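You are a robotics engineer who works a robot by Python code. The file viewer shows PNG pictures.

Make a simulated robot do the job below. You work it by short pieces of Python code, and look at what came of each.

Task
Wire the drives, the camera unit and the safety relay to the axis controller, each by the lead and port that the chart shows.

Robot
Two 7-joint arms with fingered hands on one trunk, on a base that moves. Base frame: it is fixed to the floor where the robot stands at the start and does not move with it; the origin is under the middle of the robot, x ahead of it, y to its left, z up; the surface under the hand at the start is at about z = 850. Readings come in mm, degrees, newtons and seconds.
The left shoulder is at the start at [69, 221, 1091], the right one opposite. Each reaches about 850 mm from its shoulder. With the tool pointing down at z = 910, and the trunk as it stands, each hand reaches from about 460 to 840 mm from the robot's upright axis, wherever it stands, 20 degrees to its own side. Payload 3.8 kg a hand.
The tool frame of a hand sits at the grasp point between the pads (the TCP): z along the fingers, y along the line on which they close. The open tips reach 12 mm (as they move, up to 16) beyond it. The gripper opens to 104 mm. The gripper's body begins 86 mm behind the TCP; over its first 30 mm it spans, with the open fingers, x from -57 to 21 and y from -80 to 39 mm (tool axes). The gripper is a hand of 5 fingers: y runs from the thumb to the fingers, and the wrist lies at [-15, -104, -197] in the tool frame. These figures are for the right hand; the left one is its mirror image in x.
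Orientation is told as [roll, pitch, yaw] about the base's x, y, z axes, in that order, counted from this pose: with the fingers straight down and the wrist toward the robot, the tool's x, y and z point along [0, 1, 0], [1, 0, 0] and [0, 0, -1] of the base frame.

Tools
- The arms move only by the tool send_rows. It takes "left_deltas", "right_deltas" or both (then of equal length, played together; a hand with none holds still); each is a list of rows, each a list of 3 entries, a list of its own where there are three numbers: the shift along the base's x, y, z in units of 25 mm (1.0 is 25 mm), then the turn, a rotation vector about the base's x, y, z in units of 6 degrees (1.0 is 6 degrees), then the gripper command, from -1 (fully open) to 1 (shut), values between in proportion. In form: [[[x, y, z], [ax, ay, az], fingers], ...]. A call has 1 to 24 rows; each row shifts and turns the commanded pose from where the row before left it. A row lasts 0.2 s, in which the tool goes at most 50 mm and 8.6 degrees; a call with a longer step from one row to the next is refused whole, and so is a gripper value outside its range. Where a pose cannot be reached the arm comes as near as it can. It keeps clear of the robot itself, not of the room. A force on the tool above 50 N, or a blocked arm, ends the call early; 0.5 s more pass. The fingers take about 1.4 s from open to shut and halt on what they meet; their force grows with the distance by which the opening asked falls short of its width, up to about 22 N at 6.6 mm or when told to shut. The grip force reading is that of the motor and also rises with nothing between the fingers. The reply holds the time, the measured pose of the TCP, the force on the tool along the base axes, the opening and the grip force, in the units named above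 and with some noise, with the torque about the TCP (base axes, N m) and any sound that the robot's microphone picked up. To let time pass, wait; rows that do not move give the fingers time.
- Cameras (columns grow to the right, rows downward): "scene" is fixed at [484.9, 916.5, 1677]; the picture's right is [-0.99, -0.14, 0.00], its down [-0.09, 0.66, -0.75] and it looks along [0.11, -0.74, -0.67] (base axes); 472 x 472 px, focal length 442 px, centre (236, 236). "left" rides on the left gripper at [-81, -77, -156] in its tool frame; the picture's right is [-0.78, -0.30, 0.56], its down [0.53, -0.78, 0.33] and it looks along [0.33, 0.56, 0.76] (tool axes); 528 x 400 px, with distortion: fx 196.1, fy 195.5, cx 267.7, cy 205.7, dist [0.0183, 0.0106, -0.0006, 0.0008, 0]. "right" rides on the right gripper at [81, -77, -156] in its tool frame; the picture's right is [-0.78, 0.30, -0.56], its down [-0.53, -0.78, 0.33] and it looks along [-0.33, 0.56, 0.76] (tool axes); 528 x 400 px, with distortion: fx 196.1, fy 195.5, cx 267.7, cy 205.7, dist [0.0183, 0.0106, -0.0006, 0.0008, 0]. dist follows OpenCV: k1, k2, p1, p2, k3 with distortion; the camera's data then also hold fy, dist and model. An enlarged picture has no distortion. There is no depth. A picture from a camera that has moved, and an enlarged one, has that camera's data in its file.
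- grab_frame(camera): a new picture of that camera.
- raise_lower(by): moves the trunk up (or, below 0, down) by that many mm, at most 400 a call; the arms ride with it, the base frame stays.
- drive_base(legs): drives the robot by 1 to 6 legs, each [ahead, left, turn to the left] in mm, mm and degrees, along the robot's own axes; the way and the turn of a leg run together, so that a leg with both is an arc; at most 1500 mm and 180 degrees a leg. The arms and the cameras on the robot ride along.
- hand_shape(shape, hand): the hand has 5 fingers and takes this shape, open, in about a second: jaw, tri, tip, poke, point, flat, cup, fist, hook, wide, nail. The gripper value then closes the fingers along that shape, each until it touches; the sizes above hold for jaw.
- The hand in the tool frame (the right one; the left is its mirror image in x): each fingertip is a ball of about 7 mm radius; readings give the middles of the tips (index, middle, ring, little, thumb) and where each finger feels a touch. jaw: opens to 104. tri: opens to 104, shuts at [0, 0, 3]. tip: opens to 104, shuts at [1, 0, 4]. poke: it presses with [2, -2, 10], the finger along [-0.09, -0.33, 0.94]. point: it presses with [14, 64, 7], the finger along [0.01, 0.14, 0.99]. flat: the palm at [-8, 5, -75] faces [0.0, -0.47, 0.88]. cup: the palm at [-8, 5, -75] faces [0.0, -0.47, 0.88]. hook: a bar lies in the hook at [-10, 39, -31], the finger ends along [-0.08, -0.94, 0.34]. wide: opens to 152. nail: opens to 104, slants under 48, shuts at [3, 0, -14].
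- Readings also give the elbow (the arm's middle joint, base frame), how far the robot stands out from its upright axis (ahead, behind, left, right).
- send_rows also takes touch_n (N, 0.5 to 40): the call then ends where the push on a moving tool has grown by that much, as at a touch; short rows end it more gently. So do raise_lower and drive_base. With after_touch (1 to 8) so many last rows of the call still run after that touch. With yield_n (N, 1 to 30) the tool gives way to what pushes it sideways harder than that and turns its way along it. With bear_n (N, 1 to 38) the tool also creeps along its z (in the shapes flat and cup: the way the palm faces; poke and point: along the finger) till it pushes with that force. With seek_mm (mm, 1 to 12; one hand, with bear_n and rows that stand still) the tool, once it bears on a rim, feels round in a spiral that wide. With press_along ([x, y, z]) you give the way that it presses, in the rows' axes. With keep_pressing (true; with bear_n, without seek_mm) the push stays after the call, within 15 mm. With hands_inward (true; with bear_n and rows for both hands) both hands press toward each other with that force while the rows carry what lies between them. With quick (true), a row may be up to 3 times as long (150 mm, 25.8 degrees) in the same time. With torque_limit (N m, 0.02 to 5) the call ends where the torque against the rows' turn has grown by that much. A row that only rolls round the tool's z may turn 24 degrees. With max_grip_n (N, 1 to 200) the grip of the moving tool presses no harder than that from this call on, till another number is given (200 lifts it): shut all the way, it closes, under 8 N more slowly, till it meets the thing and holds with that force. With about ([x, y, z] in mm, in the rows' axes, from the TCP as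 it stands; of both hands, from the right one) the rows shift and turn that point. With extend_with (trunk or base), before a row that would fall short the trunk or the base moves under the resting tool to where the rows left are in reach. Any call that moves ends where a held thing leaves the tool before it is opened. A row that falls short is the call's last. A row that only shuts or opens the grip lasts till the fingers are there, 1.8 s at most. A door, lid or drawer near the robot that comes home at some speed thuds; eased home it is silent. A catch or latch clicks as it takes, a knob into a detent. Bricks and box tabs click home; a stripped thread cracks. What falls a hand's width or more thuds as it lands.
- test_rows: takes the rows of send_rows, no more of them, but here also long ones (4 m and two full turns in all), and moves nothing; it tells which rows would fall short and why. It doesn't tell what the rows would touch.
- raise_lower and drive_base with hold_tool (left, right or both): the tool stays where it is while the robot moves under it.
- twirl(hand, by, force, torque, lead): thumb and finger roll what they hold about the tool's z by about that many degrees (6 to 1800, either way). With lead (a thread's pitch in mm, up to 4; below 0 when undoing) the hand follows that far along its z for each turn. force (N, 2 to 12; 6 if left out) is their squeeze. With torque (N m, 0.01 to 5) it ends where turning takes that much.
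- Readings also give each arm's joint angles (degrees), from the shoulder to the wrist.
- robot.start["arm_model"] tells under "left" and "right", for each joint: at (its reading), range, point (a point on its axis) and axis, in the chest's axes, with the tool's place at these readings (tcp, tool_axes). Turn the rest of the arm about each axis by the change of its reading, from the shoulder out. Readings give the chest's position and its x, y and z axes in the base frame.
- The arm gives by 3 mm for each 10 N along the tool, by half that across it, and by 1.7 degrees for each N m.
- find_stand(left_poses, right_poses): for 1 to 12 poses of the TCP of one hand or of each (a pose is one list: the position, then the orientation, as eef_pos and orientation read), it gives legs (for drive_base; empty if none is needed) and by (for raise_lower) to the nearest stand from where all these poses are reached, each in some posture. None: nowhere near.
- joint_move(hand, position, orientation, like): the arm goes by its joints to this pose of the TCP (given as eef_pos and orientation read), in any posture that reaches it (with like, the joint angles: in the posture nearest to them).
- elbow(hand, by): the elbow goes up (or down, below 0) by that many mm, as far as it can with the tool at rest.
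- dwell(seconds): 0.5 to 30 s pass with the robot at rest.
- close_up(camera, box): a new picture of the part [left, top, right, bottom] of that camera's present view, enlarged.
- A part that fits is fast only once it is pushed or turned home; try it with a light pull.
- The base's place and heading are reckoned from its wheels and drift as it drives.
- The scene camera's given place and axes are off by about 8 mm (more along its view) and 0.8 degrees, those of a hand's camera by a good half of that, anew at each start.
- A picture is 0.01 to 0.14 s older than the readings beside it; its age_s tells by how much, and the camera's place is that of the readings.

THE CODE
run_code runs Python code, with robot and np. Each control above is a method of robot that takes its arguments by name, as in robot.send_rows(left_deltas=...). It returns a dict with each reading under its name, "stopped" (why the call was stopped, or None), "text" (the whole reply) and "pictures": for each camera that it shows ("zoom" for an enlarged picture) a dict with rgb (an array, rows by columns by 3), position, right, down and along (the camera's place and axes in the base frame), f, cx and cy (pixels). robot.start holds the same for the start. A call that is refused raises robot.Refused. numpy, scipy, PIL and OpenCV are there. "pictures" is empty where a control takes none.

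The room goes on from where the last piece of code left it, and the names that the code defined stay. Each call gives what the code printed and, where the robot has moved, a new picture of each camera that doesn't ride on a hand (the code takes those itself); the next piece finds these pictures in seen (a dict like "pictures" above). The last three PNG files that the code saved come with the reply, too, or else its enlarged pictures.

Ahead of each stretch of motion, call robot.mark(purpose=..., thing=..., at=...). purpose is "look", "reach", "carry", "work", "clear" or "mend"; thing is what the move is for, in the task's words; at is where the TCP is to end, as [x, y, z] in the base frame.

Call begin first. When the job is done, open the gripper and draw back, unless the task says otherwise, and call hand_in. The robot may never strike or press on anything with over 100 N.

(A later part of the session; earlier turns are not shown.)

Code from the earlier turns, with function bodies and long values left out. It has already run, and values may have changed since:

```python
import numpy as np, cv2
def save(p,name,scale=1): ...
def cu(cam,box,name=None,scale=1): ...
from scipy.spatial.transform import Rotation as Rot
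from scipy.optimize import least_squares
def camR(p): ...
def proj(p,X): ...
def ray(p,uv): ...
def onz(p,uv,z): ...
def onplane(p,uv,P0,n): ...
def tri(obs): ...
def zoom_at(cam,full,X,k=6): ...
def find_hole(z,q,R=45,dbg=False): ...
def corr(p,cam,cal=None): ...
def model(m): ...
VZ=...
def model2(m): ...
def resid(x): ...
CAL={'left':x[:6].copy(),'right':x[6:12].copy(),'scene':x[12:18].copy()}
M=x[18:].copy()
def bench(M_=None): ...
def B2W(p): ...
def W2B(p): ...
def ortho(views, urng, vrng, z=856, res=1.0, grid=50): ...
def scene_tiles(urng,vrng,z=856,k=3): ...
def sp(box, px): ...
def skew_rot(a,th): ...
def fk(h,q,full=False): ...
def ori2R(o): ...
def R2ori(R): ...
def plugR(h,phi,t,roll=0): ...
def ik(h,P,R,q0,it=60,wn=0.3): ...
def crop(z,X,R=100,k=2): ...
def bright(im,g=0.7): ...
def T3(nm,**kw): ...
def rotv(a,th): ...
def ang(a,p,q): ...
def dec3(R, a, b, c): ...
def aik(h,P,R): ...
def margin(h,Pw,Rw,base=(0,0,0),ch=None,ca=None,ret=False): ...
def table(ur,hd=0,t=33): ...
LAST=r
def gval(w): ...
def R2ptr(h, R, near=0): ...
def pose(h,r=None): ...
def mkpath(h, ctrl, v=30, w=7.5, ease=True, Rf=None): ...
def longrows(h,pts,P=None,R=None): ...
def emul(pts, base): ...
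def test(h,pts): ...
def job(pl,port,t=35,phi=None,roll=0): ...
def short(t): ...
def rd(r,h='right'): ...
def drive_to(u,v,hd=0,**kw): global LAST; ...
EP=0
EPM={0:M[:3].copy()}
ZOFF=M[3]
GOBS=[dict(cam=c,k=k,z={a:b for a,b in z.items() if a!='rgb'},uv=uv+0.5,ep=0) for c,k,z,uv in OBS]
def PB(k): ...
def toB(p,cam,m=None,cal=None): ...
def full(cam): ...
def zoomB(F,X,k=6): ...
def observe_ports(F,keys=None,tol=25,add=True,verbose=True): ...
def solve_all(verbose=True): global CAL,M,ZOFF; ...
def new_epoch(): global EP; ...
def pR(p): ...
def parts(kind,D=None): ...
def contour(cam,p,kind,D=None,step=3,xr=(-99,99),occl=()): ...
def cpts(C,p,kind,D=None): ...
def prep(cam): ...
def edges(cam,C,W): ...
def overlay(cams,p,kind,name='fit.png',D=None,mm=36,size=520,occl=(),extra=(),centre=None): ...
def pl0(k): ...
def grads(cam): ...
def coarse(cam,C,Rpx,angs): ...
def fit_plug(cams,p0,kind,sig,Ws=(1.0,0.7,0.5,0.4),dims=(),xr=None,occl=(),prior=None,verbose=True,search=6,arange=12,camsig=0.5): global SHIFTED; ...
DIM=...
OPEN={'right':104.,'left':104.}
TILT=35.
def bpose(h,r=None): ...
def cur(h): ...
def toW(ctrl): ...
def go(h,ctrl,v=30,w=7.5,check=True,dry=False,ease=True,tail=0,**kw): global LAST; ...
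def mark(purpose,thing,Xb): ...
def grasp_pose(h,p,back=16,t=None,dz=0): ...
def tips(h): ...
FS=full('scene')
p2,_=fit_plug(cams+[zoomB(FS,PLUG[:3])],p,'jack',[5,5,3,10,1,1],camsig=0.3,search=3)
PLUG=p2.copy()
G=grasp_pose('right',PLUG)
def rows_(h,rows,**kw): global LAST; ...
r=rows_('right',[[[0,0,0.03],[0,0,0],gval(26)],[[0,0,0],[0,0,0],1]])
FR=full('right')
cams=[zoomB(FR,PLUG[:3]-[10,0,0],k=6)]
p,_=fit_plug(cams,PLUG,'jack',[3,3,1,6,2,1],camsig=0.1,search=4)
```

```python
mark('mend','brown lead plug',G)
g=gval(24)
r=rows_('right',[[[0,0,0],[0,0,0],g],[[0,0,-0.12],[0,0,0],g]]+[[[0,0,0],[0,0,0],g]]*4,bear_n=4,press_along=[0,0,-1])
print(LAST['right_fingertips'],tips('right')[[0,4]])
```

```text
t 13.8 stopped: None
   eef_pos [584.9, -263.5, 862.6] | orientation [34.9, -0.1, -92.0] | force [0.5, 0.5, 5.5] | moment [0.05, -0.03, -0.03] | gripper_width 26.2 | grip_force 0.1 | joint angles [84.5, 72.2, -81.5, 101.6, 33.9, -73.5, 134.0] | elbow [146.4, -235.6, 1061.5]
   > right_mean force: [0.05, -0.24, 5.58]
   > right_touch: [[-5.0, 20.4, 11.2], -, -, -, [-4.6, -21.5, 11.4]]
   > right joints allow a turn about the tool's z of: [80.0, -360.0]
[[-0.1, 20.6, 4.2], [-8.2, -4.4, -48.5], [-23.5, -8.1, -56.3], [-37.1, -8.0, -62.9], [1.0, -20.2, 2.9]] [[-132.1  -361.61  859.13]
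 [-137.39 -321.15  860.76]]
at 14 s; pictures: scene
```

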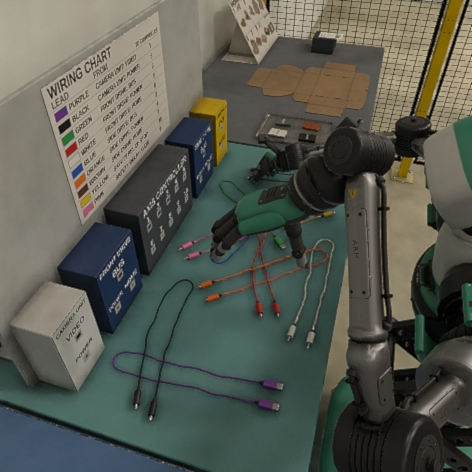

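```python
r=rows_('right',[[[0,0,0],[0,0,0],1]]*3,bear_n=4,press_along=[0,0,-1])
print(LAST['right_fingertips'],tips('right')[[0,4]])
def draw_tips(h,cam,im,rad=(7.5,8.5)):
    for X,rr in zip(tips(h)[[0,4]],rad):
        q=proj(cam,X)[0]; cv2.circle(im,(int(q[0]),int(q[1])),int(rr*cam['f']/((X-cam['position'])@cam['along'])),(255,0,0),1)
FR=full('right'); cams=[zoomB(FR,PLUG[:3]-[10,0,0],k=6)]
p,_=fit_plug(cams,PLUG,'jack',[3,3,1,6,2,1],camsig=0.1,search=4)
c=dict(SHIFTED[0]); c['rgb']=c['rgb'].copy(); draw_tips('right',c,c['rgb']); overlay([c],p,'jack',size=800)
```

```text
t 14.9 stopped: None
   eef_pos [584.2, -262.2, 863.1] | orientation [34.8, 0.1, -92.1] | force [-0.6, 0.0, 3.5] | moment [0.06, -0.02, 0.01] | gripper_width 7.0 | grip_force 15.9 | joint angles [84.5, 72.3, -81.5, 101.7, 34.1, -73.5, 133.9] | elbow [146.8, -234.5, 1057.8]
   > right_mean force: [-0.25, 0.23, 4.47]
   > right_touch: [[0.5, 6.8, 4.5], -, -, -, [-2.1, -11.9, 9.2]]
   > right joints allow a turn about the tool's z of: [80.0, -360.0]
[[1.6, 11.8, 5.9], [-8.3, -3.6, -46.7], [-24.2, -6.5, -56.1], [-36.4, -10.2, -62.5], [1.9, -13.2, 4.7]] [[-131.86 -351.41  859.15]
 [-135.6  -326.69  860.35]]
fit [-119.7  -335.95  859.6     9.6    -0.32    0.03] sd [0.18 0.2  0.48 0.31 0.64 1.  ] off [-0.  0.] inl [(171, 0.67)] {}
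at 15 s; pictures: scene, fit.png
```

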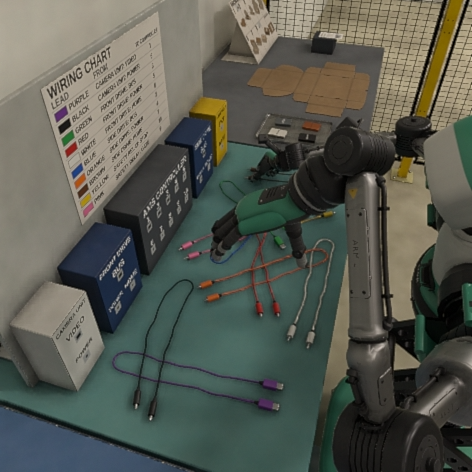

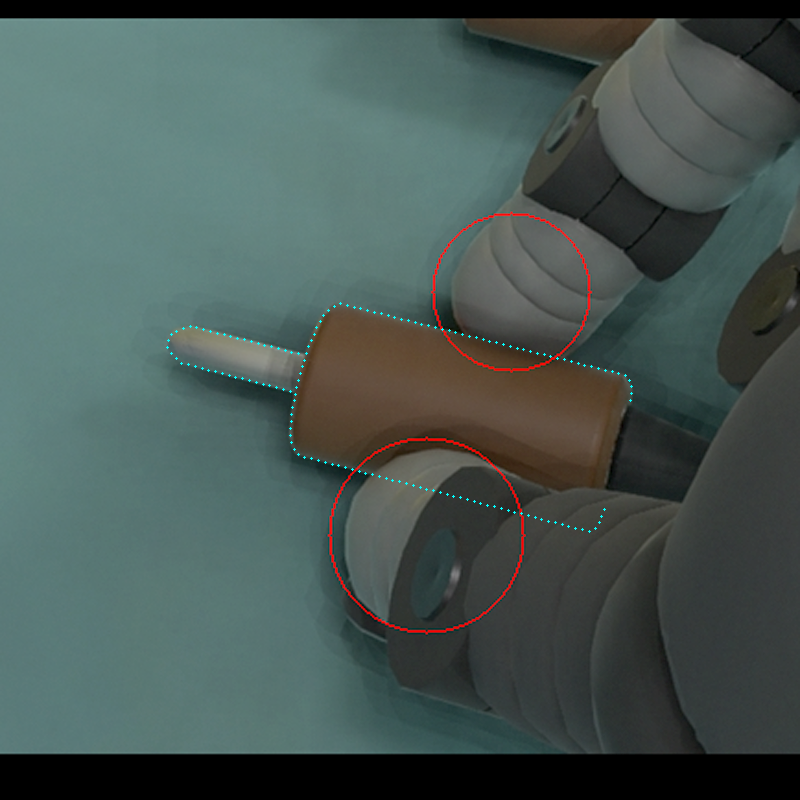

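```python
import re,ast
def cmd_off(h):
    t=robot.test_rows(**{h+'_deltas':[[[0,0,0],[0,0,0],gval(OPEN[h])]]})['text']
    a=np.array(ast.literal_eval(re.search(r'base frame\): (\[\[.*\]\])',t).group(1))); return (W2B(a)-tips(h)).mean(0)
print('cmd-meas',cmd_off('right'))
HOLD={}
def set_hold(h,p):
    P,R=bpose(h); HOLD[h]=(R.T@(p[:3]-P),R.T@pR(p)); print('in hand: front',HOLD[h][0],'axis',HOLD[h][1][:,0].round(3))
def held(h):
    P,R=bpose(h); Rp=R@HOLD[h][1]; e=Rot.from_matrix(Rp).as_euler('ZYX',degrees=True); return np.r_[P+R@HOLD[h][0],e[0],-e[1],e[2]]
def tool_for(h,Xfront,kind,roll=0):
    pt,Rt=HOLD[h]
    if kind=='usb': R=Rt.T
    else:
        R0=plugR(h,0,TILT,roll); a=R0@Rt[:,0]; c=np.cross(a,[1,0,0]); R=(skew_rot(c,np.arcsin(np.linalg.norm(c))) if np.linalg.norm(c)>1e-9 else np.eye(3))@R0
    return np.r_[np.array(Xfront)-R@pt,R2ptr(h,R),0]
set_hold('right',p); KD='jack'; TG='sH'
pre=tool_for('right',PB(TG)-[DIM[KD]['Lp']+22,0,0],KD); c=cur('right'); print(pre)
mark('carry','brown lead to side drive HOME',tool_for('right',PB(TG),KD))
r=go('right',[c+[0,0,35,0,0,0,0],pre+[-35,-5,6,0,0,0,0],pre],v=14,tail=1); print('cmd-meas',cmd_off('right')); print(LAST['right_fingertips'])
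FR=full('right'); FS=full('scene'); p=held('right'); print(p)
cams=[zoomB(FR,p[:3]+[12,0,0],k=4.5),zoomB(FS,p[:3]+[12,0,0])]
overlay(cams,p,KD,centre=p[:3]+[8,0,0],mm=45,size=700,extra=[PB(TG)])
```

```text
cmd-meas [ 0.78 -2.04 -3.65]
in hand: front [13.41 -1.92 13.6 ] axis [ 0.82 -0.04  0.57]
[ -54.75 -296.26  906.44   -2.02   35.12    0.      0.  ]
t 17.8 stopped: None
   eef_pos [672.8, -233.5, 904.1] | orientation [34.7, -0.2, -101.2] | force [-0.4, -0.6, -0.3] | moment [-0.01, 0.04, 0.02] | gripper_width 9.5 | grip_force 9.7 | joint angles [91.1, 50.1, -79.3, 80.4, 33.8, -86.0, 134.1] | elbow [254.8, -187.8, 1054.2]
   > right_touch: [[0.0, 6.1, 4.9], -, -, -, [-0.1, -6.8, 5.1]]
   > right joints allow a turn about the tool's z of: [90.0, -120.0]
   bench [ -55.55 -297.14  904.1    -1.52   34.7    -0.2     0.  ] rows 12 err [-0.8  -0.89 -2.34  0.5  -0.42 -0.2 ]
cmd-meas [ 1.33 -1.07 -2.06]
[[1.3, 11.1, 4.2], [-8.4, -3.2, -59.3], [-25.1, -4.1, -66.4], [-36.9, -5.1, -71.4], [1.7, -12.7, 2.9]]
[ -36.74 -295.73  900.55    0.5    -0.43   -0.26]
at 18 s; pictures: scene, fit.png
```

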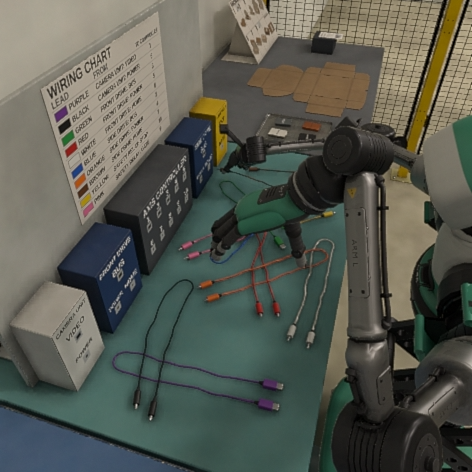

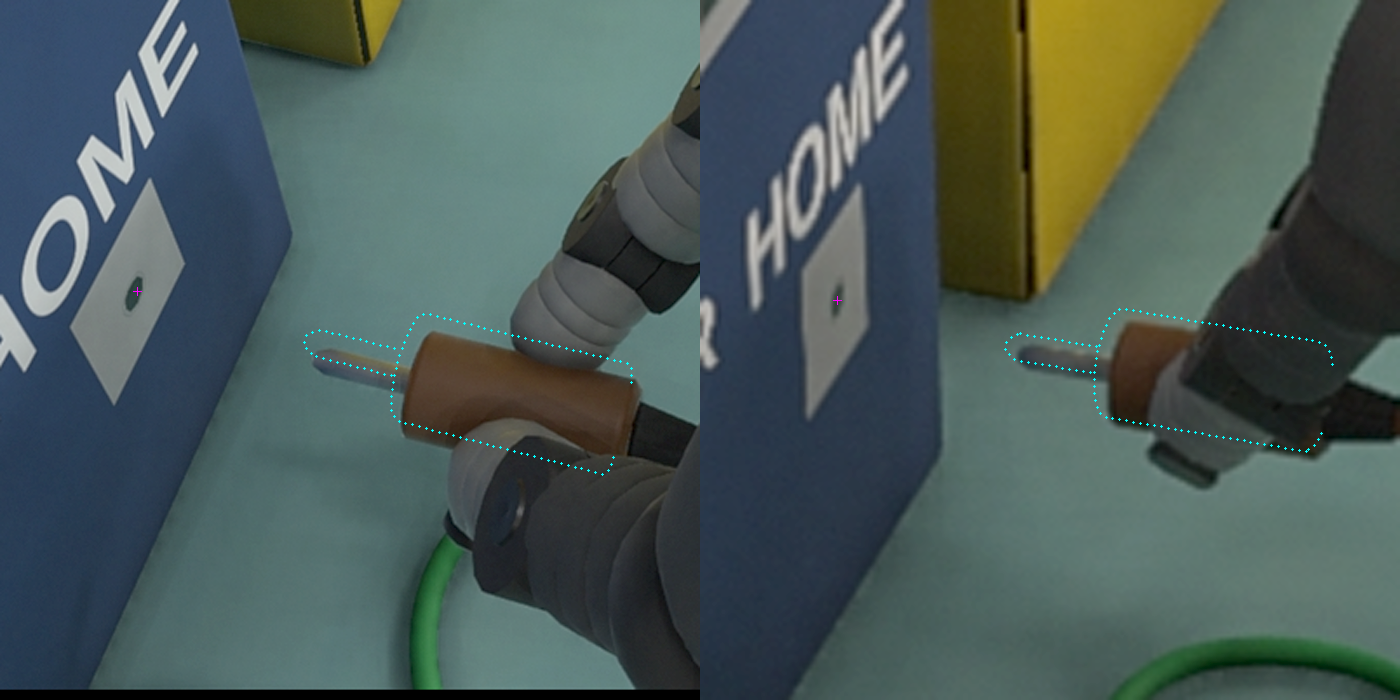

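```python
def finger_occl(h):
    P,R=bpose(h); T=tips(h); sx=1 if h=='right' else -1
    return [(T[4],T[4]+R@np.array([0,-16,-22.]),10.5),(T[4]+R@np.array([0,-16,-22.]),T[4]+R@np.array([3*sx,-30,-65.]),13),(T[0]+R@np.array([0,1,-2.]),T[0]+R@np.array([0,14,-20.]),5.5)]
def anchor(z,k,tol=20,verbose=True):
    X=PB(k); q=proj(z,X)[0]; sc=z['f']/((X-z['position'])@z['along']); b=find_hole(z,q,R=int(max(40,16*sc)))
    z=dict(z)
    if b is None or b[0]>tol: print('  no hole seen in',z['cam'],None if b is None else b[0]); z['ok']=False; return z
    d=b[1]+0.5-q; z['cx']+=d[0]; z['cy']+=d[1]; z['ok']=True
    if verbose: print('  anchor',z['cam'],(d/sc).round(2),'mm')
    return z
def look_in(h,k,kind,use=('hand','scene'),sig=(2,1.5,2,4,5,2),search=5,k_hand=4.5,size=600,p0=None,arange=10,mm=42):
    global FH,FS,CAMS
    p=held(h) if p0 is None else np.array(p0,float); FH=full(h); cams=[]
    mid=(p[:3]-[15,0,0]+PB(k))/2
    for u in use:
        if u=='hand': cams.append(anchor(zoomB(FH,mid,k=k_hand),k))
        else: cams.append(anchor(zoomB(full(u),mid),k))
    oc=finger_occl(h); CAMS=cams
    p,_=fit_plug(cams,p,kind,sig,occl=oc,camsig=[0.1 if c['ok'] else 0.6 for c in cams],search=search,arange=arange)
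    overlay(SHIFTED,p,kind,centre=mid+[3,0,0],mm=mm,size=size,extra=[PB(k)],occl=oc)
    tip=p[:3]+pR(p)[:,0]*DIM[kind]['Lp']; print('tip-hole',tip-PB(k),'yaw,pitch,roll',p[3:]); set_hold(h,p); return p
p=look_in('right','sH','jack',size=700)
```

```text
anchor right [-0.39  0.33] mm
  anchor scene [-0.06  0.01] mm
fit [ -38.83 -294.42  900.01    0.99   -0.      0.42] sd [0.12 0.18 0.25 0.28 0.55 1.96] off [-0.03  0.03  0.04 -0.03] inl [(121, 0.85), (43, 0.93)] {}
tip-hole [-24.94   0.82  -3.02] yaw,pitch,roll [ 0.99 -0.    0.42]
in hand: front [11.36 -3.18 12.82] axis [ 0.82 -0.04  0.57]
at 18 s; pictures: fit.png
```

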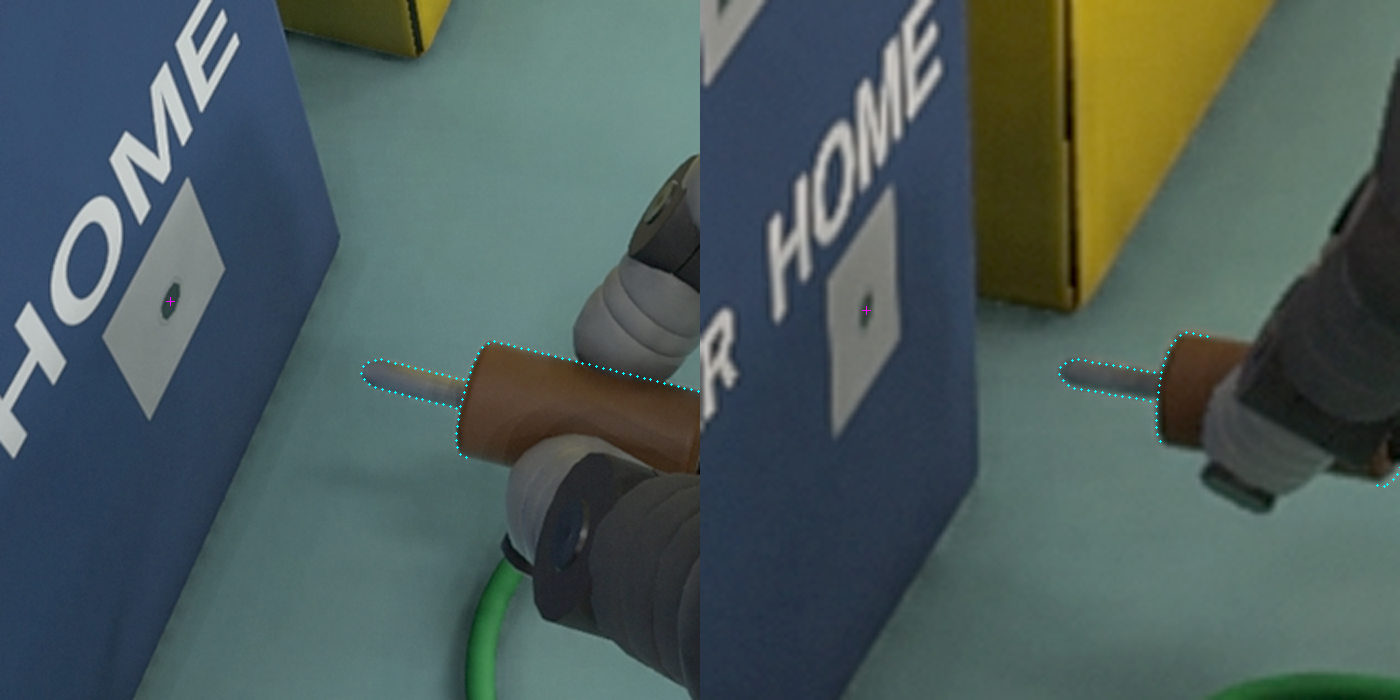

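```python
T=tool_for('right',PB(TG)-[DIM[KD]['Lp']+4,0,0],KD)
r=go('right',[T],v=7,tail=1); print('cmd-meas',cmd_off('right'))
p=look_in('right','sH','jack',size=600,search=3,k_hand=6,mm=32)
```

```text
t 19.2 stopped: None
   eef_pos [694.5, -240.3, 905.9] | orientation [35.1, 0.2, -102.3] | force [0.2, 0.1, 0.0] | moment [0.02, -0.01, -0.03] | gripper_width 9.5 | grip_force 9.7 | joint angles [91.7, 45.4, -78.7, 72.5, 33.2, -84.2, 132.5] | elbow [275.9, -174.7, 1052.8]
   > right_touch: [[-0.8, 6.1, 5.0], -, -, -, [0.8, -6.3, 5.4]]
   > right joints allow a turn about the tool's z of: [60.0, -180.0]
   bench [ -33.01 -300.2   905.9    -2.62   35.1     0.2     0.  ] rows 6 err [ 1.65 -2.75 -1.21 -0.11  0.41  0.21]
cmd-meas [-0.07  1.85 -0.65]
  anchor right [-0.09 -0.42] mm
  anchor scene [-0.01  0.16] mm
fit [ -16.41 -296.03  903.12   -0.29   -0.15    1.64] sd [0.13 0.19 0.28 0.26 0.49 1.94] off [-0.04  0.05  0.03 -0.05] inl [(120, 0.77), (43, 0.81)] {}
tip-hole [-2.51 -1.1   0.05] yaw,pitch,roll [-0.29 -0.15  1.64]
in hand: front [11.81 -4.91 11.71] axis [ 0.82 -0.04  0.58]
at 19 s; pictures: scene, fit.png
```

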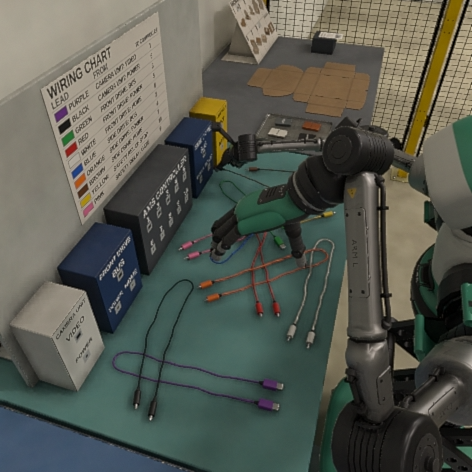

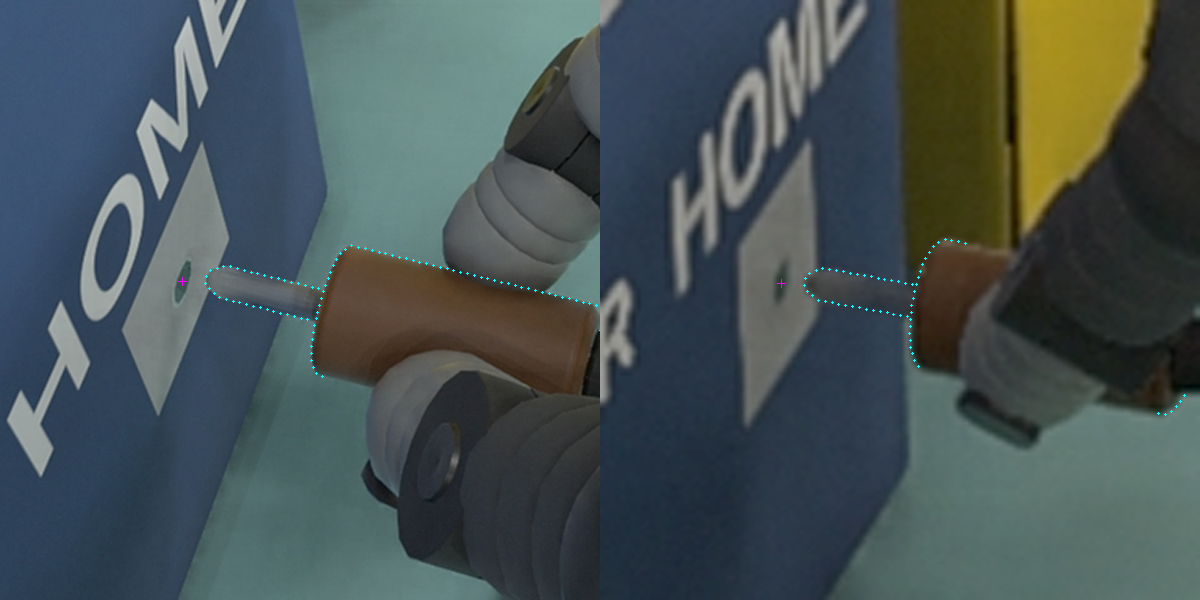

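```python
def brow(d,g=1,rv=(0,0,0)):
    o,Rb=bench(); return [(Rb@np.array(d,float)/25).tolist(),(Rb@np.array(rv,float)/6).tolist(),g]
def bforce(h,key='force'):
    o,Rb=bench(); return Rb.T@np.array(LAST[h+'_'+key])
mark('work','brown lead into side drive HOME',tool_for('right',PB(TG),KD))
r=rows_('right',[brow([1,0.9,0])]+[brow([2,0,0])]*9,touch_n=6); print(bforce('right'),held('right')-np.r_[PB(TG),0,0,0],LAST['right_fingertips'])
def peek(h,k,kind,use=('hand','scene'),size=600,mm=32,name='fit.png'):
    cams=[zoomB(full(h if u=='hand' else u),PB(k)-[12,0,0],k=6) for u in use]
    overlay(cams,np.r_[PB(k),0,0,0],kind,centre=PB(k)-[12,0,0],mm=mm,size=size,name=name,occl=finger_occl(h)); return cams
cams=peek('right',TG,KD)
```

```text
t 21.6 stopped: stopped in row 9 (right hand): the force on the tool changed by as much as was asked; the commanded pose now lies on the row's line, as far along as the tool got
   eef_pos [706.6, -239.8, 906.3] | orientation [34.9, 0.1, -102.5] | force [-3.2, -0.3, -0.2] | moment [0.0, 0.02, 0.01] | gripper_width 8.3 | grip_force 21.8 | joint angles [92.0, 42.5, -78.4, 68.0, 32.8, -83.4, 131.2] | elbow [284.9, -163.3, 1055.3]
   > right_touch: [[-1.1, 5.8, 4.9], -, -, -, [0.7, -5.9, 4.0]]
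   > right joints allow a turn about the tool's z of: [50.0, -170.0]
   > stopped in row 9 (right hand): the force on the tool changed by as much as was asked; the commanded pose now lies on the row's line, as far along as the tool got
[-3.1  -0.83 -0.2 ] [-4.56  1.44  0.42 -0.49 -0.36  1.55] [[1.0, 10.0, 4.5], [-8.4, -3.2, -59.3], [-25.1, -4.1, -66.4], [-36.9, -5.1, -71.4], [1.3, -10.1, 2.4]]
at 22 s; pictures: scene, fit.png
```

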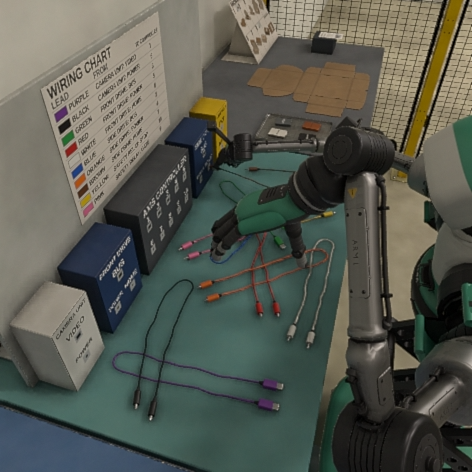

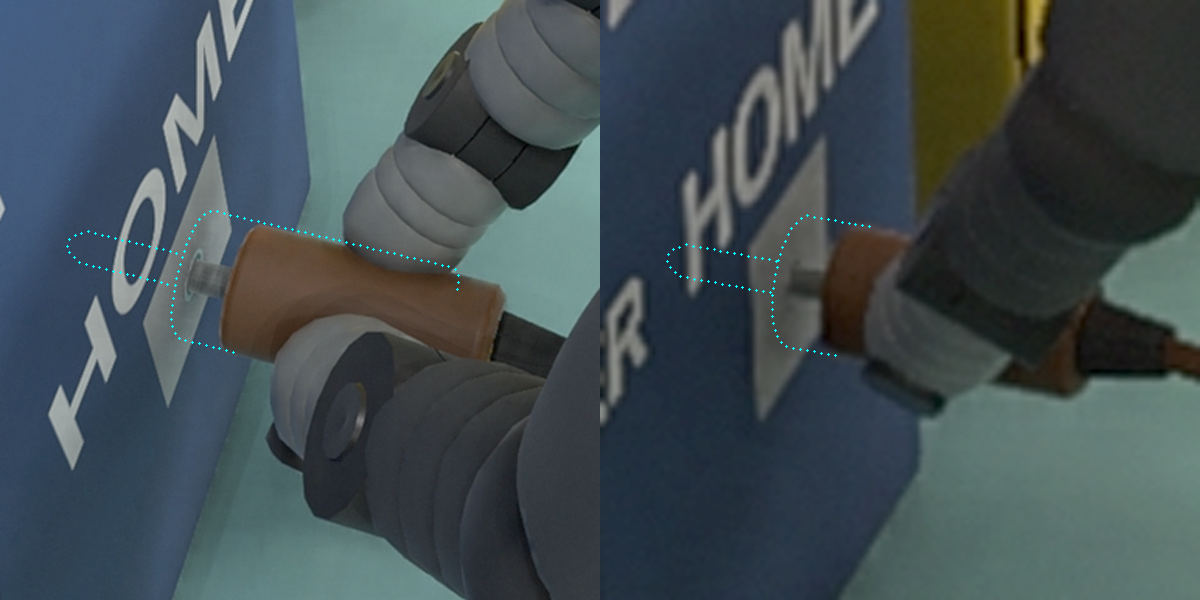

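```python
r=rows_('right',[brow([1.5,0,0])]*8,touch_n=14); print(bforce('right'),held('right')-np.r_[PB(TG),0,0,0],LAST['right_fingertips'])
cams=peek('right',TG,KD)
```

```text
t 23.5 stopped: None
   eef_pos [714.0, -241.9, 911.0] | orientation [35.0, -0.1, -102.6] | force [-10.0, 2.1, 7.4] | moment [0.02, 0.11, -0.06] | gripper_width 6.6 | grip_force 21.9 | joint angles [92.6, 40.1, -78.0, 63.7, 32.6, -82.3, 129.7] | elbow [291.2, -156.8, 1055.5]
   > right_touch: [[-2.7, 5.3, 8.8], -, -, -, [-6.3, -5.0, 7.0]]
   > right joints allow a turn about the tool's z of: [40.0, -170.0]
[-10.21   0.39   7.4 ] [ 3.09  0.57  5.13 -0.59 -0.26  1.35] [[1.6, 6.5, 2.0], [-8.4, -3.2, -59.3], [-25.1, -4.1, -66.4], [-36.9, -5.1, -71.4], [-0.5, -6.2, 0.6]]
at 24 s; pictures: scene, fit.png
```

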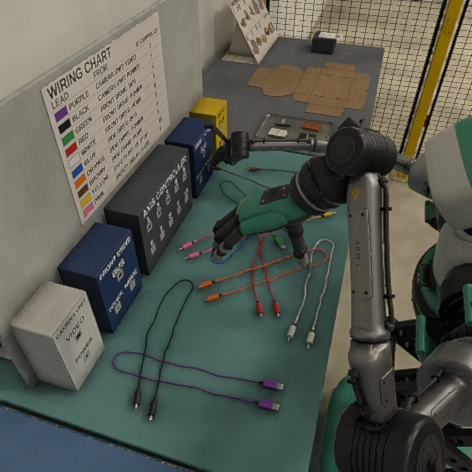

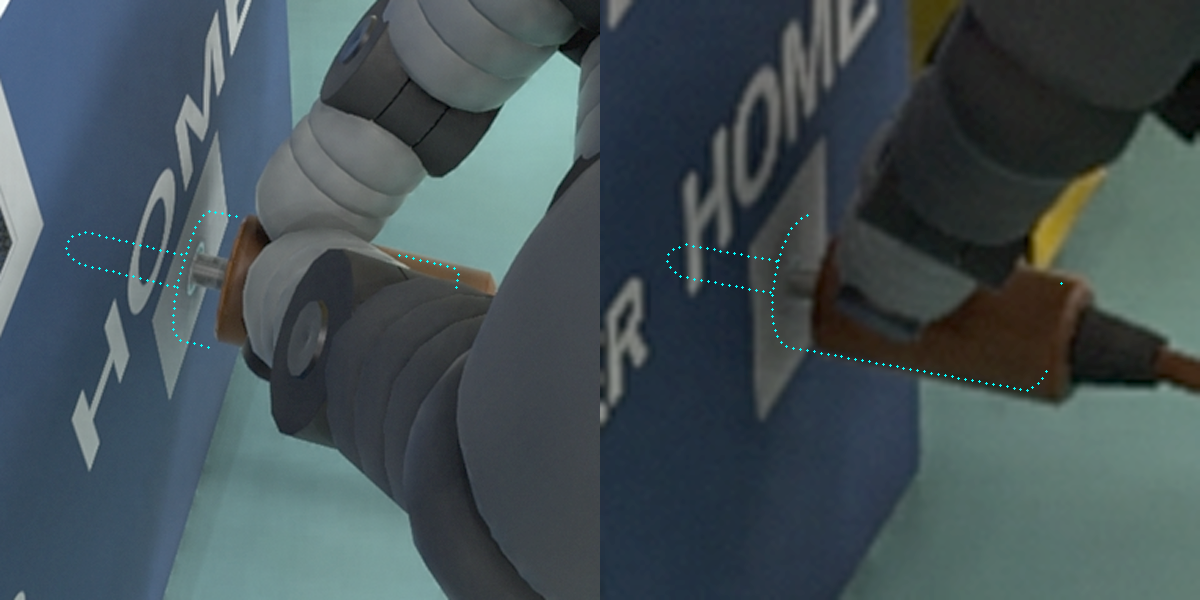

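```python
c=cur('right'); print(c,cmd_off('right'))
mark('mend','brown plug in side drive HOME',[-26,-297.7,900.8])
r=rows_('right',[brow([-3,0,0],gval(12)),brow([-4,0,0],gval(24)),brow([-3,0,-1],gval(26)),brow([-2,0,-4],gval(26)),brow([-1,0,-2],gval(26)),brow([0,0,0],gval(26))]); OPEN['right']=26
print(cur('right'),cmd_off('right'),tips('right')[[0,4]])
cams=peek('right',TG,KD)
```

```text
[ -13.52 -298.49  911.     -2.92   35.     -0.1     0.  ] [ 5.05  0.82 -5.91]
t 25.0 stopped: None
   eef_pos [706.6, -239.0, 900.1] | orientation [35.1, 0.0, -102.4] | force [-0.6, 0.2, 0.2] | moment [0.02, -0.01, 0.01] | gripper_width 23.9 | grip_force 0.1 | joint angles [91.0, 42.5, -77.9, 68.0, 32.2, -83.0, 131.5] | elbow [279.0, -164.4, 1051.5]
   > right joints allow a turn about the tool's z of: [50.0, -180.0]
[ -21.31 -296.88  900.1    -2.72   35.1     0.     26.  ] [-0.48 -0.76 -1.78] [[ -19.23 -318.2   895.54]
 [ -18.34 -275.5   897.68]]
at 25 s; pictures: scene, fit.png
```

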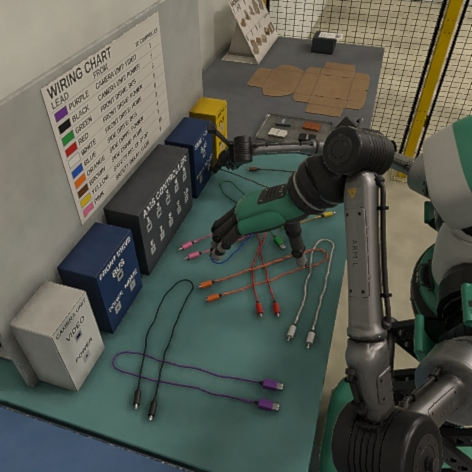

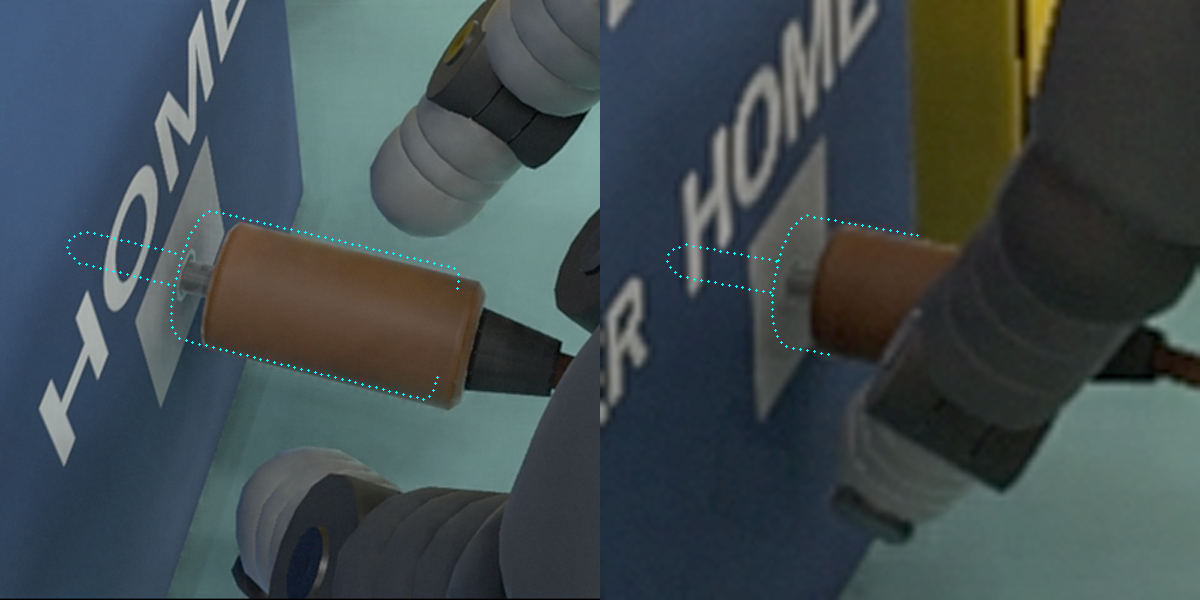

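```python
r=rows_('right',[brow([-3.5,0,3.5],gval(22)),brow([0,0,0],1),brow([0,0,0],1)]); OPEN['right']=0
print(cur('right'),cmd_off('right'),tips('right')[[0,4]],LAST['right_fingertips'],bforce('right'))
cams=peek('right',TG,KD)
```

```text
t 27.4 stopped: None
   eef_pos [702.1, -238.1, 900.9] | orientation [34.8, 0.0, -102.5] | force [-1.1, -1.5, 0.0] | moment [-0.02, -0.02, -0.06] | gripper_width 5.1 | grip_force 21.8 | joint angles [90.9, 43.3, -77.7, 69.5, 32.2, -83.8, 131.8] | elbow [278.1, -168.9, 1049.6]
   > right_mean force: [-0.37, -1.18, 0.2]
   > right_touch: [[1.0, 5.6, 4.2], -, -, -, [0.5, -6.4, 2.9]]
   > right joints allow a turn about the tool's z of: [50.0, -180.0]
[ -25.89 -296.75  900.9    -2.82   34.8     0.      0.  ] [ 0.49 -1.09  0.85] [[ -23.37 -306.79  898.49]
 [ -23.1  -284.57  898.28]] [[1.1, 9.9, 3.7], [-8.3, -2.0, -59.4], [-24.5, -5.9, -65.4], [-35.8, -7.2, -70.6], [0.3, -12.3, 3.4]] [-0.83 -1.66  0.  ]
at 27 s; pictures: scene, fit.png
```

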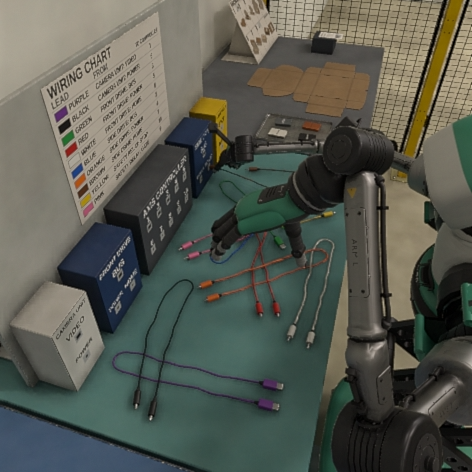

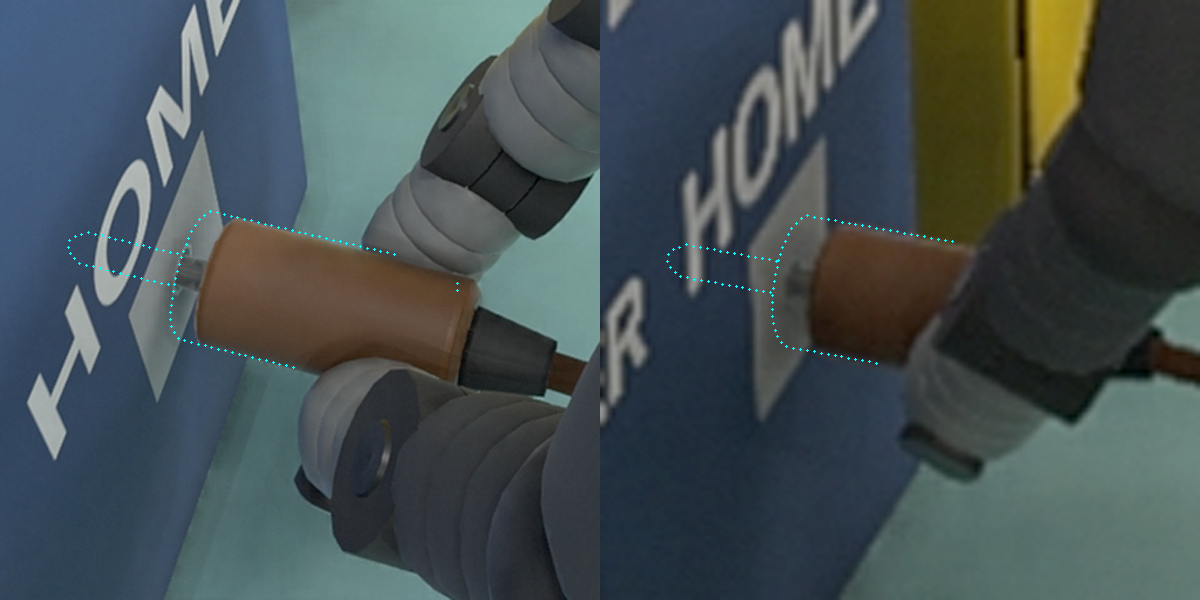

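```python
mark('work','brown plug in side drive HOME',[-21,-297,901])
r=rows_('right',[brow([1.5,0,0])]*8,touch_n=18)
print(cur('right'),cmd_off('right'),tips('right')[[0,4]],LAST['right_fingertips'],bforce('right'))
cams=peek('right',TG,KD)
```

```text
t 29.3 stopped: None
   eef_pos [709.5, -241.9, 901.9] | orientation [34.6, -0.1, -102.8] | force [-13.5, 0.9, -0.1] | moment [-0.02, 0.07, -0.09] | gripper_width 6.3 | grip_force 21.5 | joint angles [91.3, 41.0, -77.4, 65.5, 32.1, -83.1, 130.4] | elbow [285.7, -157.0, 1049.8]
   > right_touch: [[1.1, 6.4, 4.0], -, -, -, [-2.1, -7.0, 1.7]]
   > right joints allow a turn about the tool's z of: [40.0, -170.0]
   > heard: snap
[ -17.96 -299.25  901.9    -3.12   34.6    -0.1     0.  ] [4.85 1.13 0.08] [[ -15.71 -310.9   898.8 ]
 [ -17.76 -288.25  898.93]] [[0.6, 11.5, 4.2], [-8.3, -2.0, -59.4], [-25.1, -4.1, -65.8], [-37.3, -5.5, -70.8], [-2.0, -11.0, 2.2]] [-13.46  -1.38  -0.1 ]
at 29 s; pictures: scene, fit.png
```

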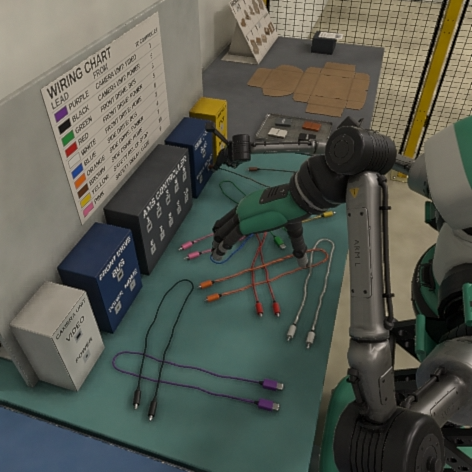

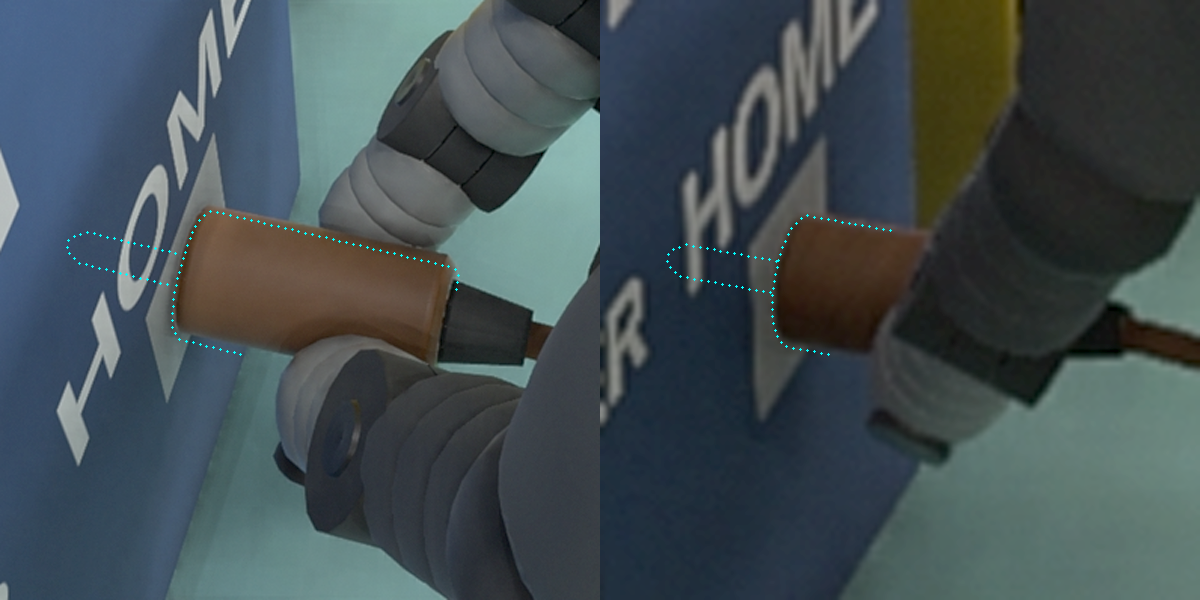

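```python
r=rows_('right',[brow([-3,0,0]),brow([-3,0,0]),brow([-2,0,0]),brow([0,0,0]),brow([0,0,0])])
print(cur('right'),cmd_off('right'),bforce('right','mean force'))
cams=peek('right',TG,KD,size=400)
```

```text
t 30.8 stopped: None
   eef_pos [707.9, -240.3, 902.3] | orientation [34.8, 0.0, -102.5] | force [0.4, 0.0, -0.1] | moment [0.0, 0.01, -0.06] | gripper_width 6.3 | grip_force 22.1 | joint angles [90.9, 42.4, -77.1, 68.0, 31.9, -83.3, 131.0] | elbow [281.6, -165.3, 1050.1]
   > right_mean force: [-0.49, -1.02, -0.16]
   > right_touch: [[0.9, 7.2, 3.9], -, -, -, [0.5, -7.2, 2.1]]
   > right joints allow a turn about the tool's z of: [50.0, -180.0]
[ -19.81 -297.94  902.3    -2.82   34.8     0.      0.  ] [-1.08 -0.31 -0.42] [-0.31 -1.09 -0.16]
at 31 s; pictures: scene, fit.png
```

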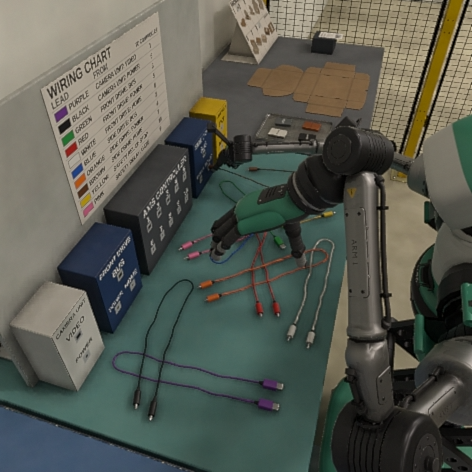

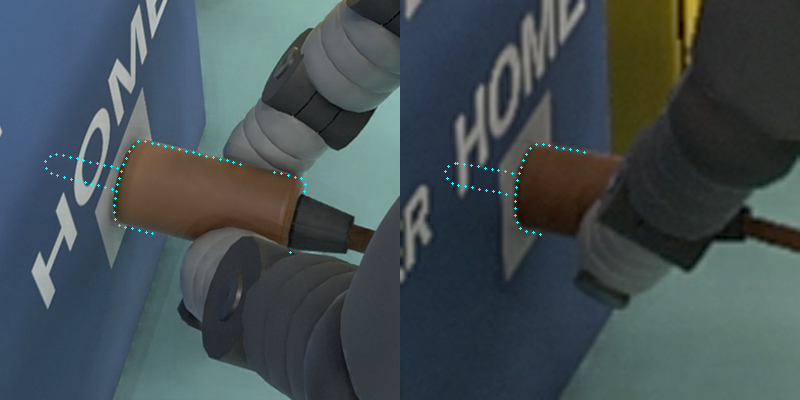

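```python
r=rows_('right',[brow([-0.8,0,0])]*6,touch_n=3)
print(cur('right'),cmd_off('right'),bforce('right'))
cams=peek('right',TG,KD,size=400)
```

```text
t 31.8 stopped: stopped in row 3 (right hand): the force on the tool changed by as much as was asked; the commanded pose now lies on the row's line, as far along as the tool got
   eef_pos [707.5, -240.5, 902.4] | orientation [34.9, 0.0, -102.3] | force [1.8, -0.5, -0.7] | moment [0.0, 0.01, -0.02] | gripper_width 6.3 | grip_force 22.4 | joint angles [90.8, 42.6, -77.0, 68.2, 31.9, -83.3, 131.0] | elbow [281.6, -165.3, 1050.1]
   > right_touch: [[1.0, 6.9, 4.8], -, -, -, [0.6, -7.2, 2.8]]
   > right joints allow a turn about the tool's z of: [50.0, -180.0]
   > stopped in row 3 (right hand): the force on the tool changed by as much as was asked; the commanded pose now lies on the row's line, as far along as the tool got
[ -20.17 -298.21  902.4    -2.62   34.9     0.      0.  ] [-0.27  0.13 -0.46] [ 1.86 -0.19 -0.7 ]
at 32 s; pictures: scene, fit.png
```

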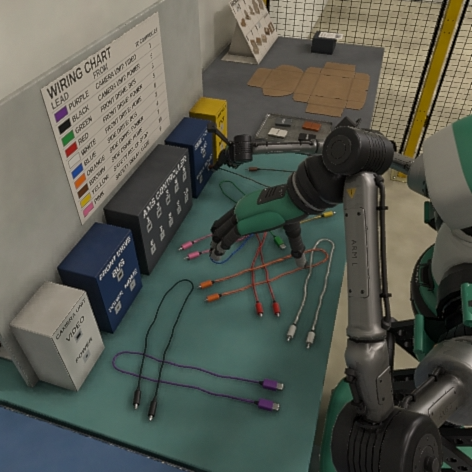

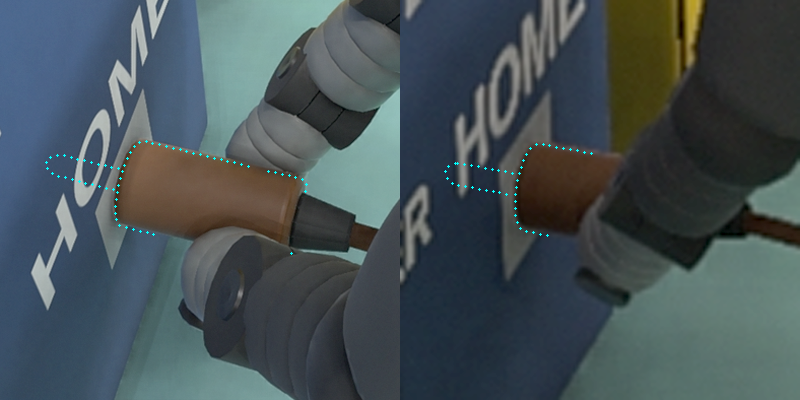

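```python
TOUCH=[]
def add_touch(h,k):
    P,R=pose(h); T=np.array(LAST[h+'_fingertips'])[[0,4]]; 
    ct=[a for a in re.search(h+r'_touch: (.*)',LAST['text']).group(1).replace('-,','None,').replace('-]','None]').split('\n')][0]; ct=eval(ct)
    c=(np.array(ct[0])+np.array(ct[4]))/2; TOUCH.append((EP,k,P+R@c))
add_touch('right','sH')
def solve_all(verbose=True):
    global CAL,ZOFF,M
    eps=sorted(EPM); x0=np.r_[CAL['left'],CAL['right'],CAL['scene'],ZOFF,np.concatenate([EPM[e] for e in eps])]
    pre=[(o['cam'],camR(o['z']),o['z']['position'],o['z']['f'],np.array([o['z']['cx'],o['z']['cy']]),eps.index(0 if o['cam']=='scene' else o['ep']),VZ[o['k']],o['uv']) for o in GOBS]
    ci=np.array([['left','right','scene'].index(p[0]) for p in pre]); Rs=np.array([p[1] for p in pre]); Ps=np.array([p[2] for p in pre]); fs=np.array([p[3] for p in pre]); cs=np.array([p[4] for p in pre]); ei=np.array([p[5] for p in pre]); vz=np.array([p[6] for p in pre],float); uv=np.array([p[7] for p in pre])
    # pictures taken from one pose share that pose's error
    keys=[(p[0],tuple(np.round(p[2],0))) for p in pre]; uk=sorted(set(k for k in keys if k[0]!='scene')); gi=np.array([uk.index(k) if k[0]!='scene' else len(uk) for k in keys]); n0=len(x0)
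    sg=np.where(ci==2,0.5,0.6)[:,None]
    def f(x):
        cal=x[:18].reshape(3,6)[ci]+np.vstack([x[n0:].reshape(-1,6),np.zeros(6)])[gi]; mm=x[19:n0].reshape(-1,3); m=mm[ei]; a=np.radians(m[:,2])
        X=np.c_[m[:,0]-np.sin(a)*vz[:,0],m[:,1]+np.cos(a)*vz[:,0],vz[:,1]+x[18]]
        c=np.einsum('nij,nj->ni',Rs,X-Ps)-cal[:,3:]; c=np.einsum('nij,nj->ni',Rot.from_rotvec(np.radians(cal[:,:3])).as_matrix(),c)
        r=(c[:,:2]/c[:,2:]*fs[:,None]+cs-uv)/sg; r=np.sign(r)*np.sqrt(8*np.log1p(r*r/8)); t=[]
        for e,k,W in TOUCH:
            o,R=bench(mm[eps.index(e)]); b=(W-o)@R; t+=[(b[1]-VZ[k][0])/0.8,(b[2]-VZ[k][1]-x[18])/1.2]
        return np.r_[r.ravel(),t,x[:3]/.3,x[3:6]/3,x[6:9]/.3,x[9:12]/3,x[12:15]/.6,x[15:18]/6,(x[18]+4)/2,(x[19:n0]-x0[19:n0])/np.tile([30,30,3],len(eps)),x[n0:]/np.tile([.08,.08,.08,.6,.6,.6],len(uk))]
    s=least_squares(f,np.r_[x0,np.zeros(6*len(uk))]); x=s.x
    CAL={'left':x[:6].copy(),'right':x[6:12].copy(),'scene':x[12:18].copy()}; ZOFF=x[18]
    for i,e in enumerate(eps): EPM[e]=x[19+3*i:22+3*i].copy()
    M=np.r_[EPM[EP],ZOFF]; r=s.fun[:2*len(GOBS)].reshape(-1,2)*sg
    if verbose: print('rms',np.sqrt((r**2).mean()).round(2),'n',len(GOBS),'L',x[:6],'R',x[6:12],'S',x[12:18],'M',M,'touch',s.fun[2*len(GOBS):2*len(GOBS)+2*len(TOUCH)],'bad',[(o['cam'],o['k'],o['ep'],a.round(1).tolist()) for o,a in zip(GOBS,r) if np.abs(a).max()>2])
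FR=full('right'); observe_ports(FR,keys=['sP','rG','rS'],tol=20); solve_all()
mark('clear','brown lead plug',[-50,-298,960])
LAST=robot.hand_shape(shape='nail',hand='right'); OPEN['right']=104; rd(LAST); print(LAST['right_fingertips'])
FS=full('scene'); p=pl0('pinkA'); p[2]=860+ZOFF+2.3
FL=full('left'); p,_=fit_plug([zoomB(FS,p[:3]),zoomB(FL,p[:3])],p,'jack',[5,5,1,10,.5,1],camsig=0.5); overlay(SHIFTED,p,'jack',size=300); PLUG=p
G=grasp_pose('right',PLUG); c=cur('right')
mark('reach','pink lead plug',G)
r=go('right',[c+[-25,0,55,0,0,0,-20],[-110,-140,985,25,35,0,50],[G[0]-25,G[1]-25,935,G[3],35,0,30],[G[0]-8,G[1]-10,G[2]+40,G[3],35,0,28]],v=32); print(LAST['right_fingertips'])
FR=full('right'); save(FR['rgb'],'a.png',2)
z=zoomB(full('left'),cur('right')[:3]+[-20,0,20],k=3); z2=zoomB(full('scene'),cur('right')[:3]+[-20,0,20],k=6); save(bright(np.hstack([cv2.resize(z['rgb'],(792,600)),cv2.resize(z2['rgb'],(600,600))])),'b.png')
```

```text
right [('sP', [-0.5, -0.9]), ('rG', [0.5, -1.7]), ('rS', [0.1, -2.2])]
rms 0.12 n 87 L [ 0.06 -0.17 -0.18  1.18 -1.55  7.95] R [-0.44  0.02 -0.23  3.78  0.32  1.17] S [ 0.68 -0.17  0.11  1.43 -1.68 -6.48] M [777.93  47.82  -9.77  -4.71] touch [-1.33 -0.46] bad []
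t 32.7 stopped: None
   eef_pos [705.3, -241.2, 901.6] | orientation [34.9, 0.1, -102.4] | force [0.0, -0.4, 0.0] | moment [0.02, 0.03, 0.01] | gripper_width 94.0 | grip_force 0.1 | joint angles [90.8, 42.7, -77.0, 68.3, 31.9, -83.4, 131.0] | elbow [280.4, -166.1, 1052.7]
[[0.8, 53.9, 4.3], [-8.4, -3.8, -50.4], [-23.9, -7.2, -56.9], [-36.0, -8.2, -65.2], [0.5, -57.9, 1.8]]
fit [-41.13  34.36 857.38  56.56   0.19   0.26] sd [0.59 0.59 0.78 0.52 0.47 0.99] off [ 1.   -0.18 -0.7  -0.37] inl [(106, 0.7), (135, 0.7)] {}
t 37.6 stopped: None
   eef_pos [722.5, 65.8, 902.4] | orientation [35.0, 0.1, -43.2] | force [0.8, -1.1, 0.0] | moment [-0.01, 0.0, 0.01] | gripper_width 28.0 | grip_force 0.1 | joint angles [88.3, 38.2, -77.5, 91.1, 40.4, -62.2, 105.2] | elbow [292.0, -146.3, 1037.1]
   > right joints allow a turn about the tool's z of: [100.0, -50.0]
   bench [-57.67   8.31 902.4   56.57  35.     0.1   28.  ] rows 14 err [ 1.32 -1.11  2.32  0.01 -0.    0.1 ]
[[1.3, 20.7, -14.0], [-9.1, -4.1, -46.4], [-25.1, -7.3, -55.4], [-35.9, -8.7, -61.0], [2.1, -22.5, -15.3]]
at 38 s; pictures: scene, fit.png, a.png, b.png
```

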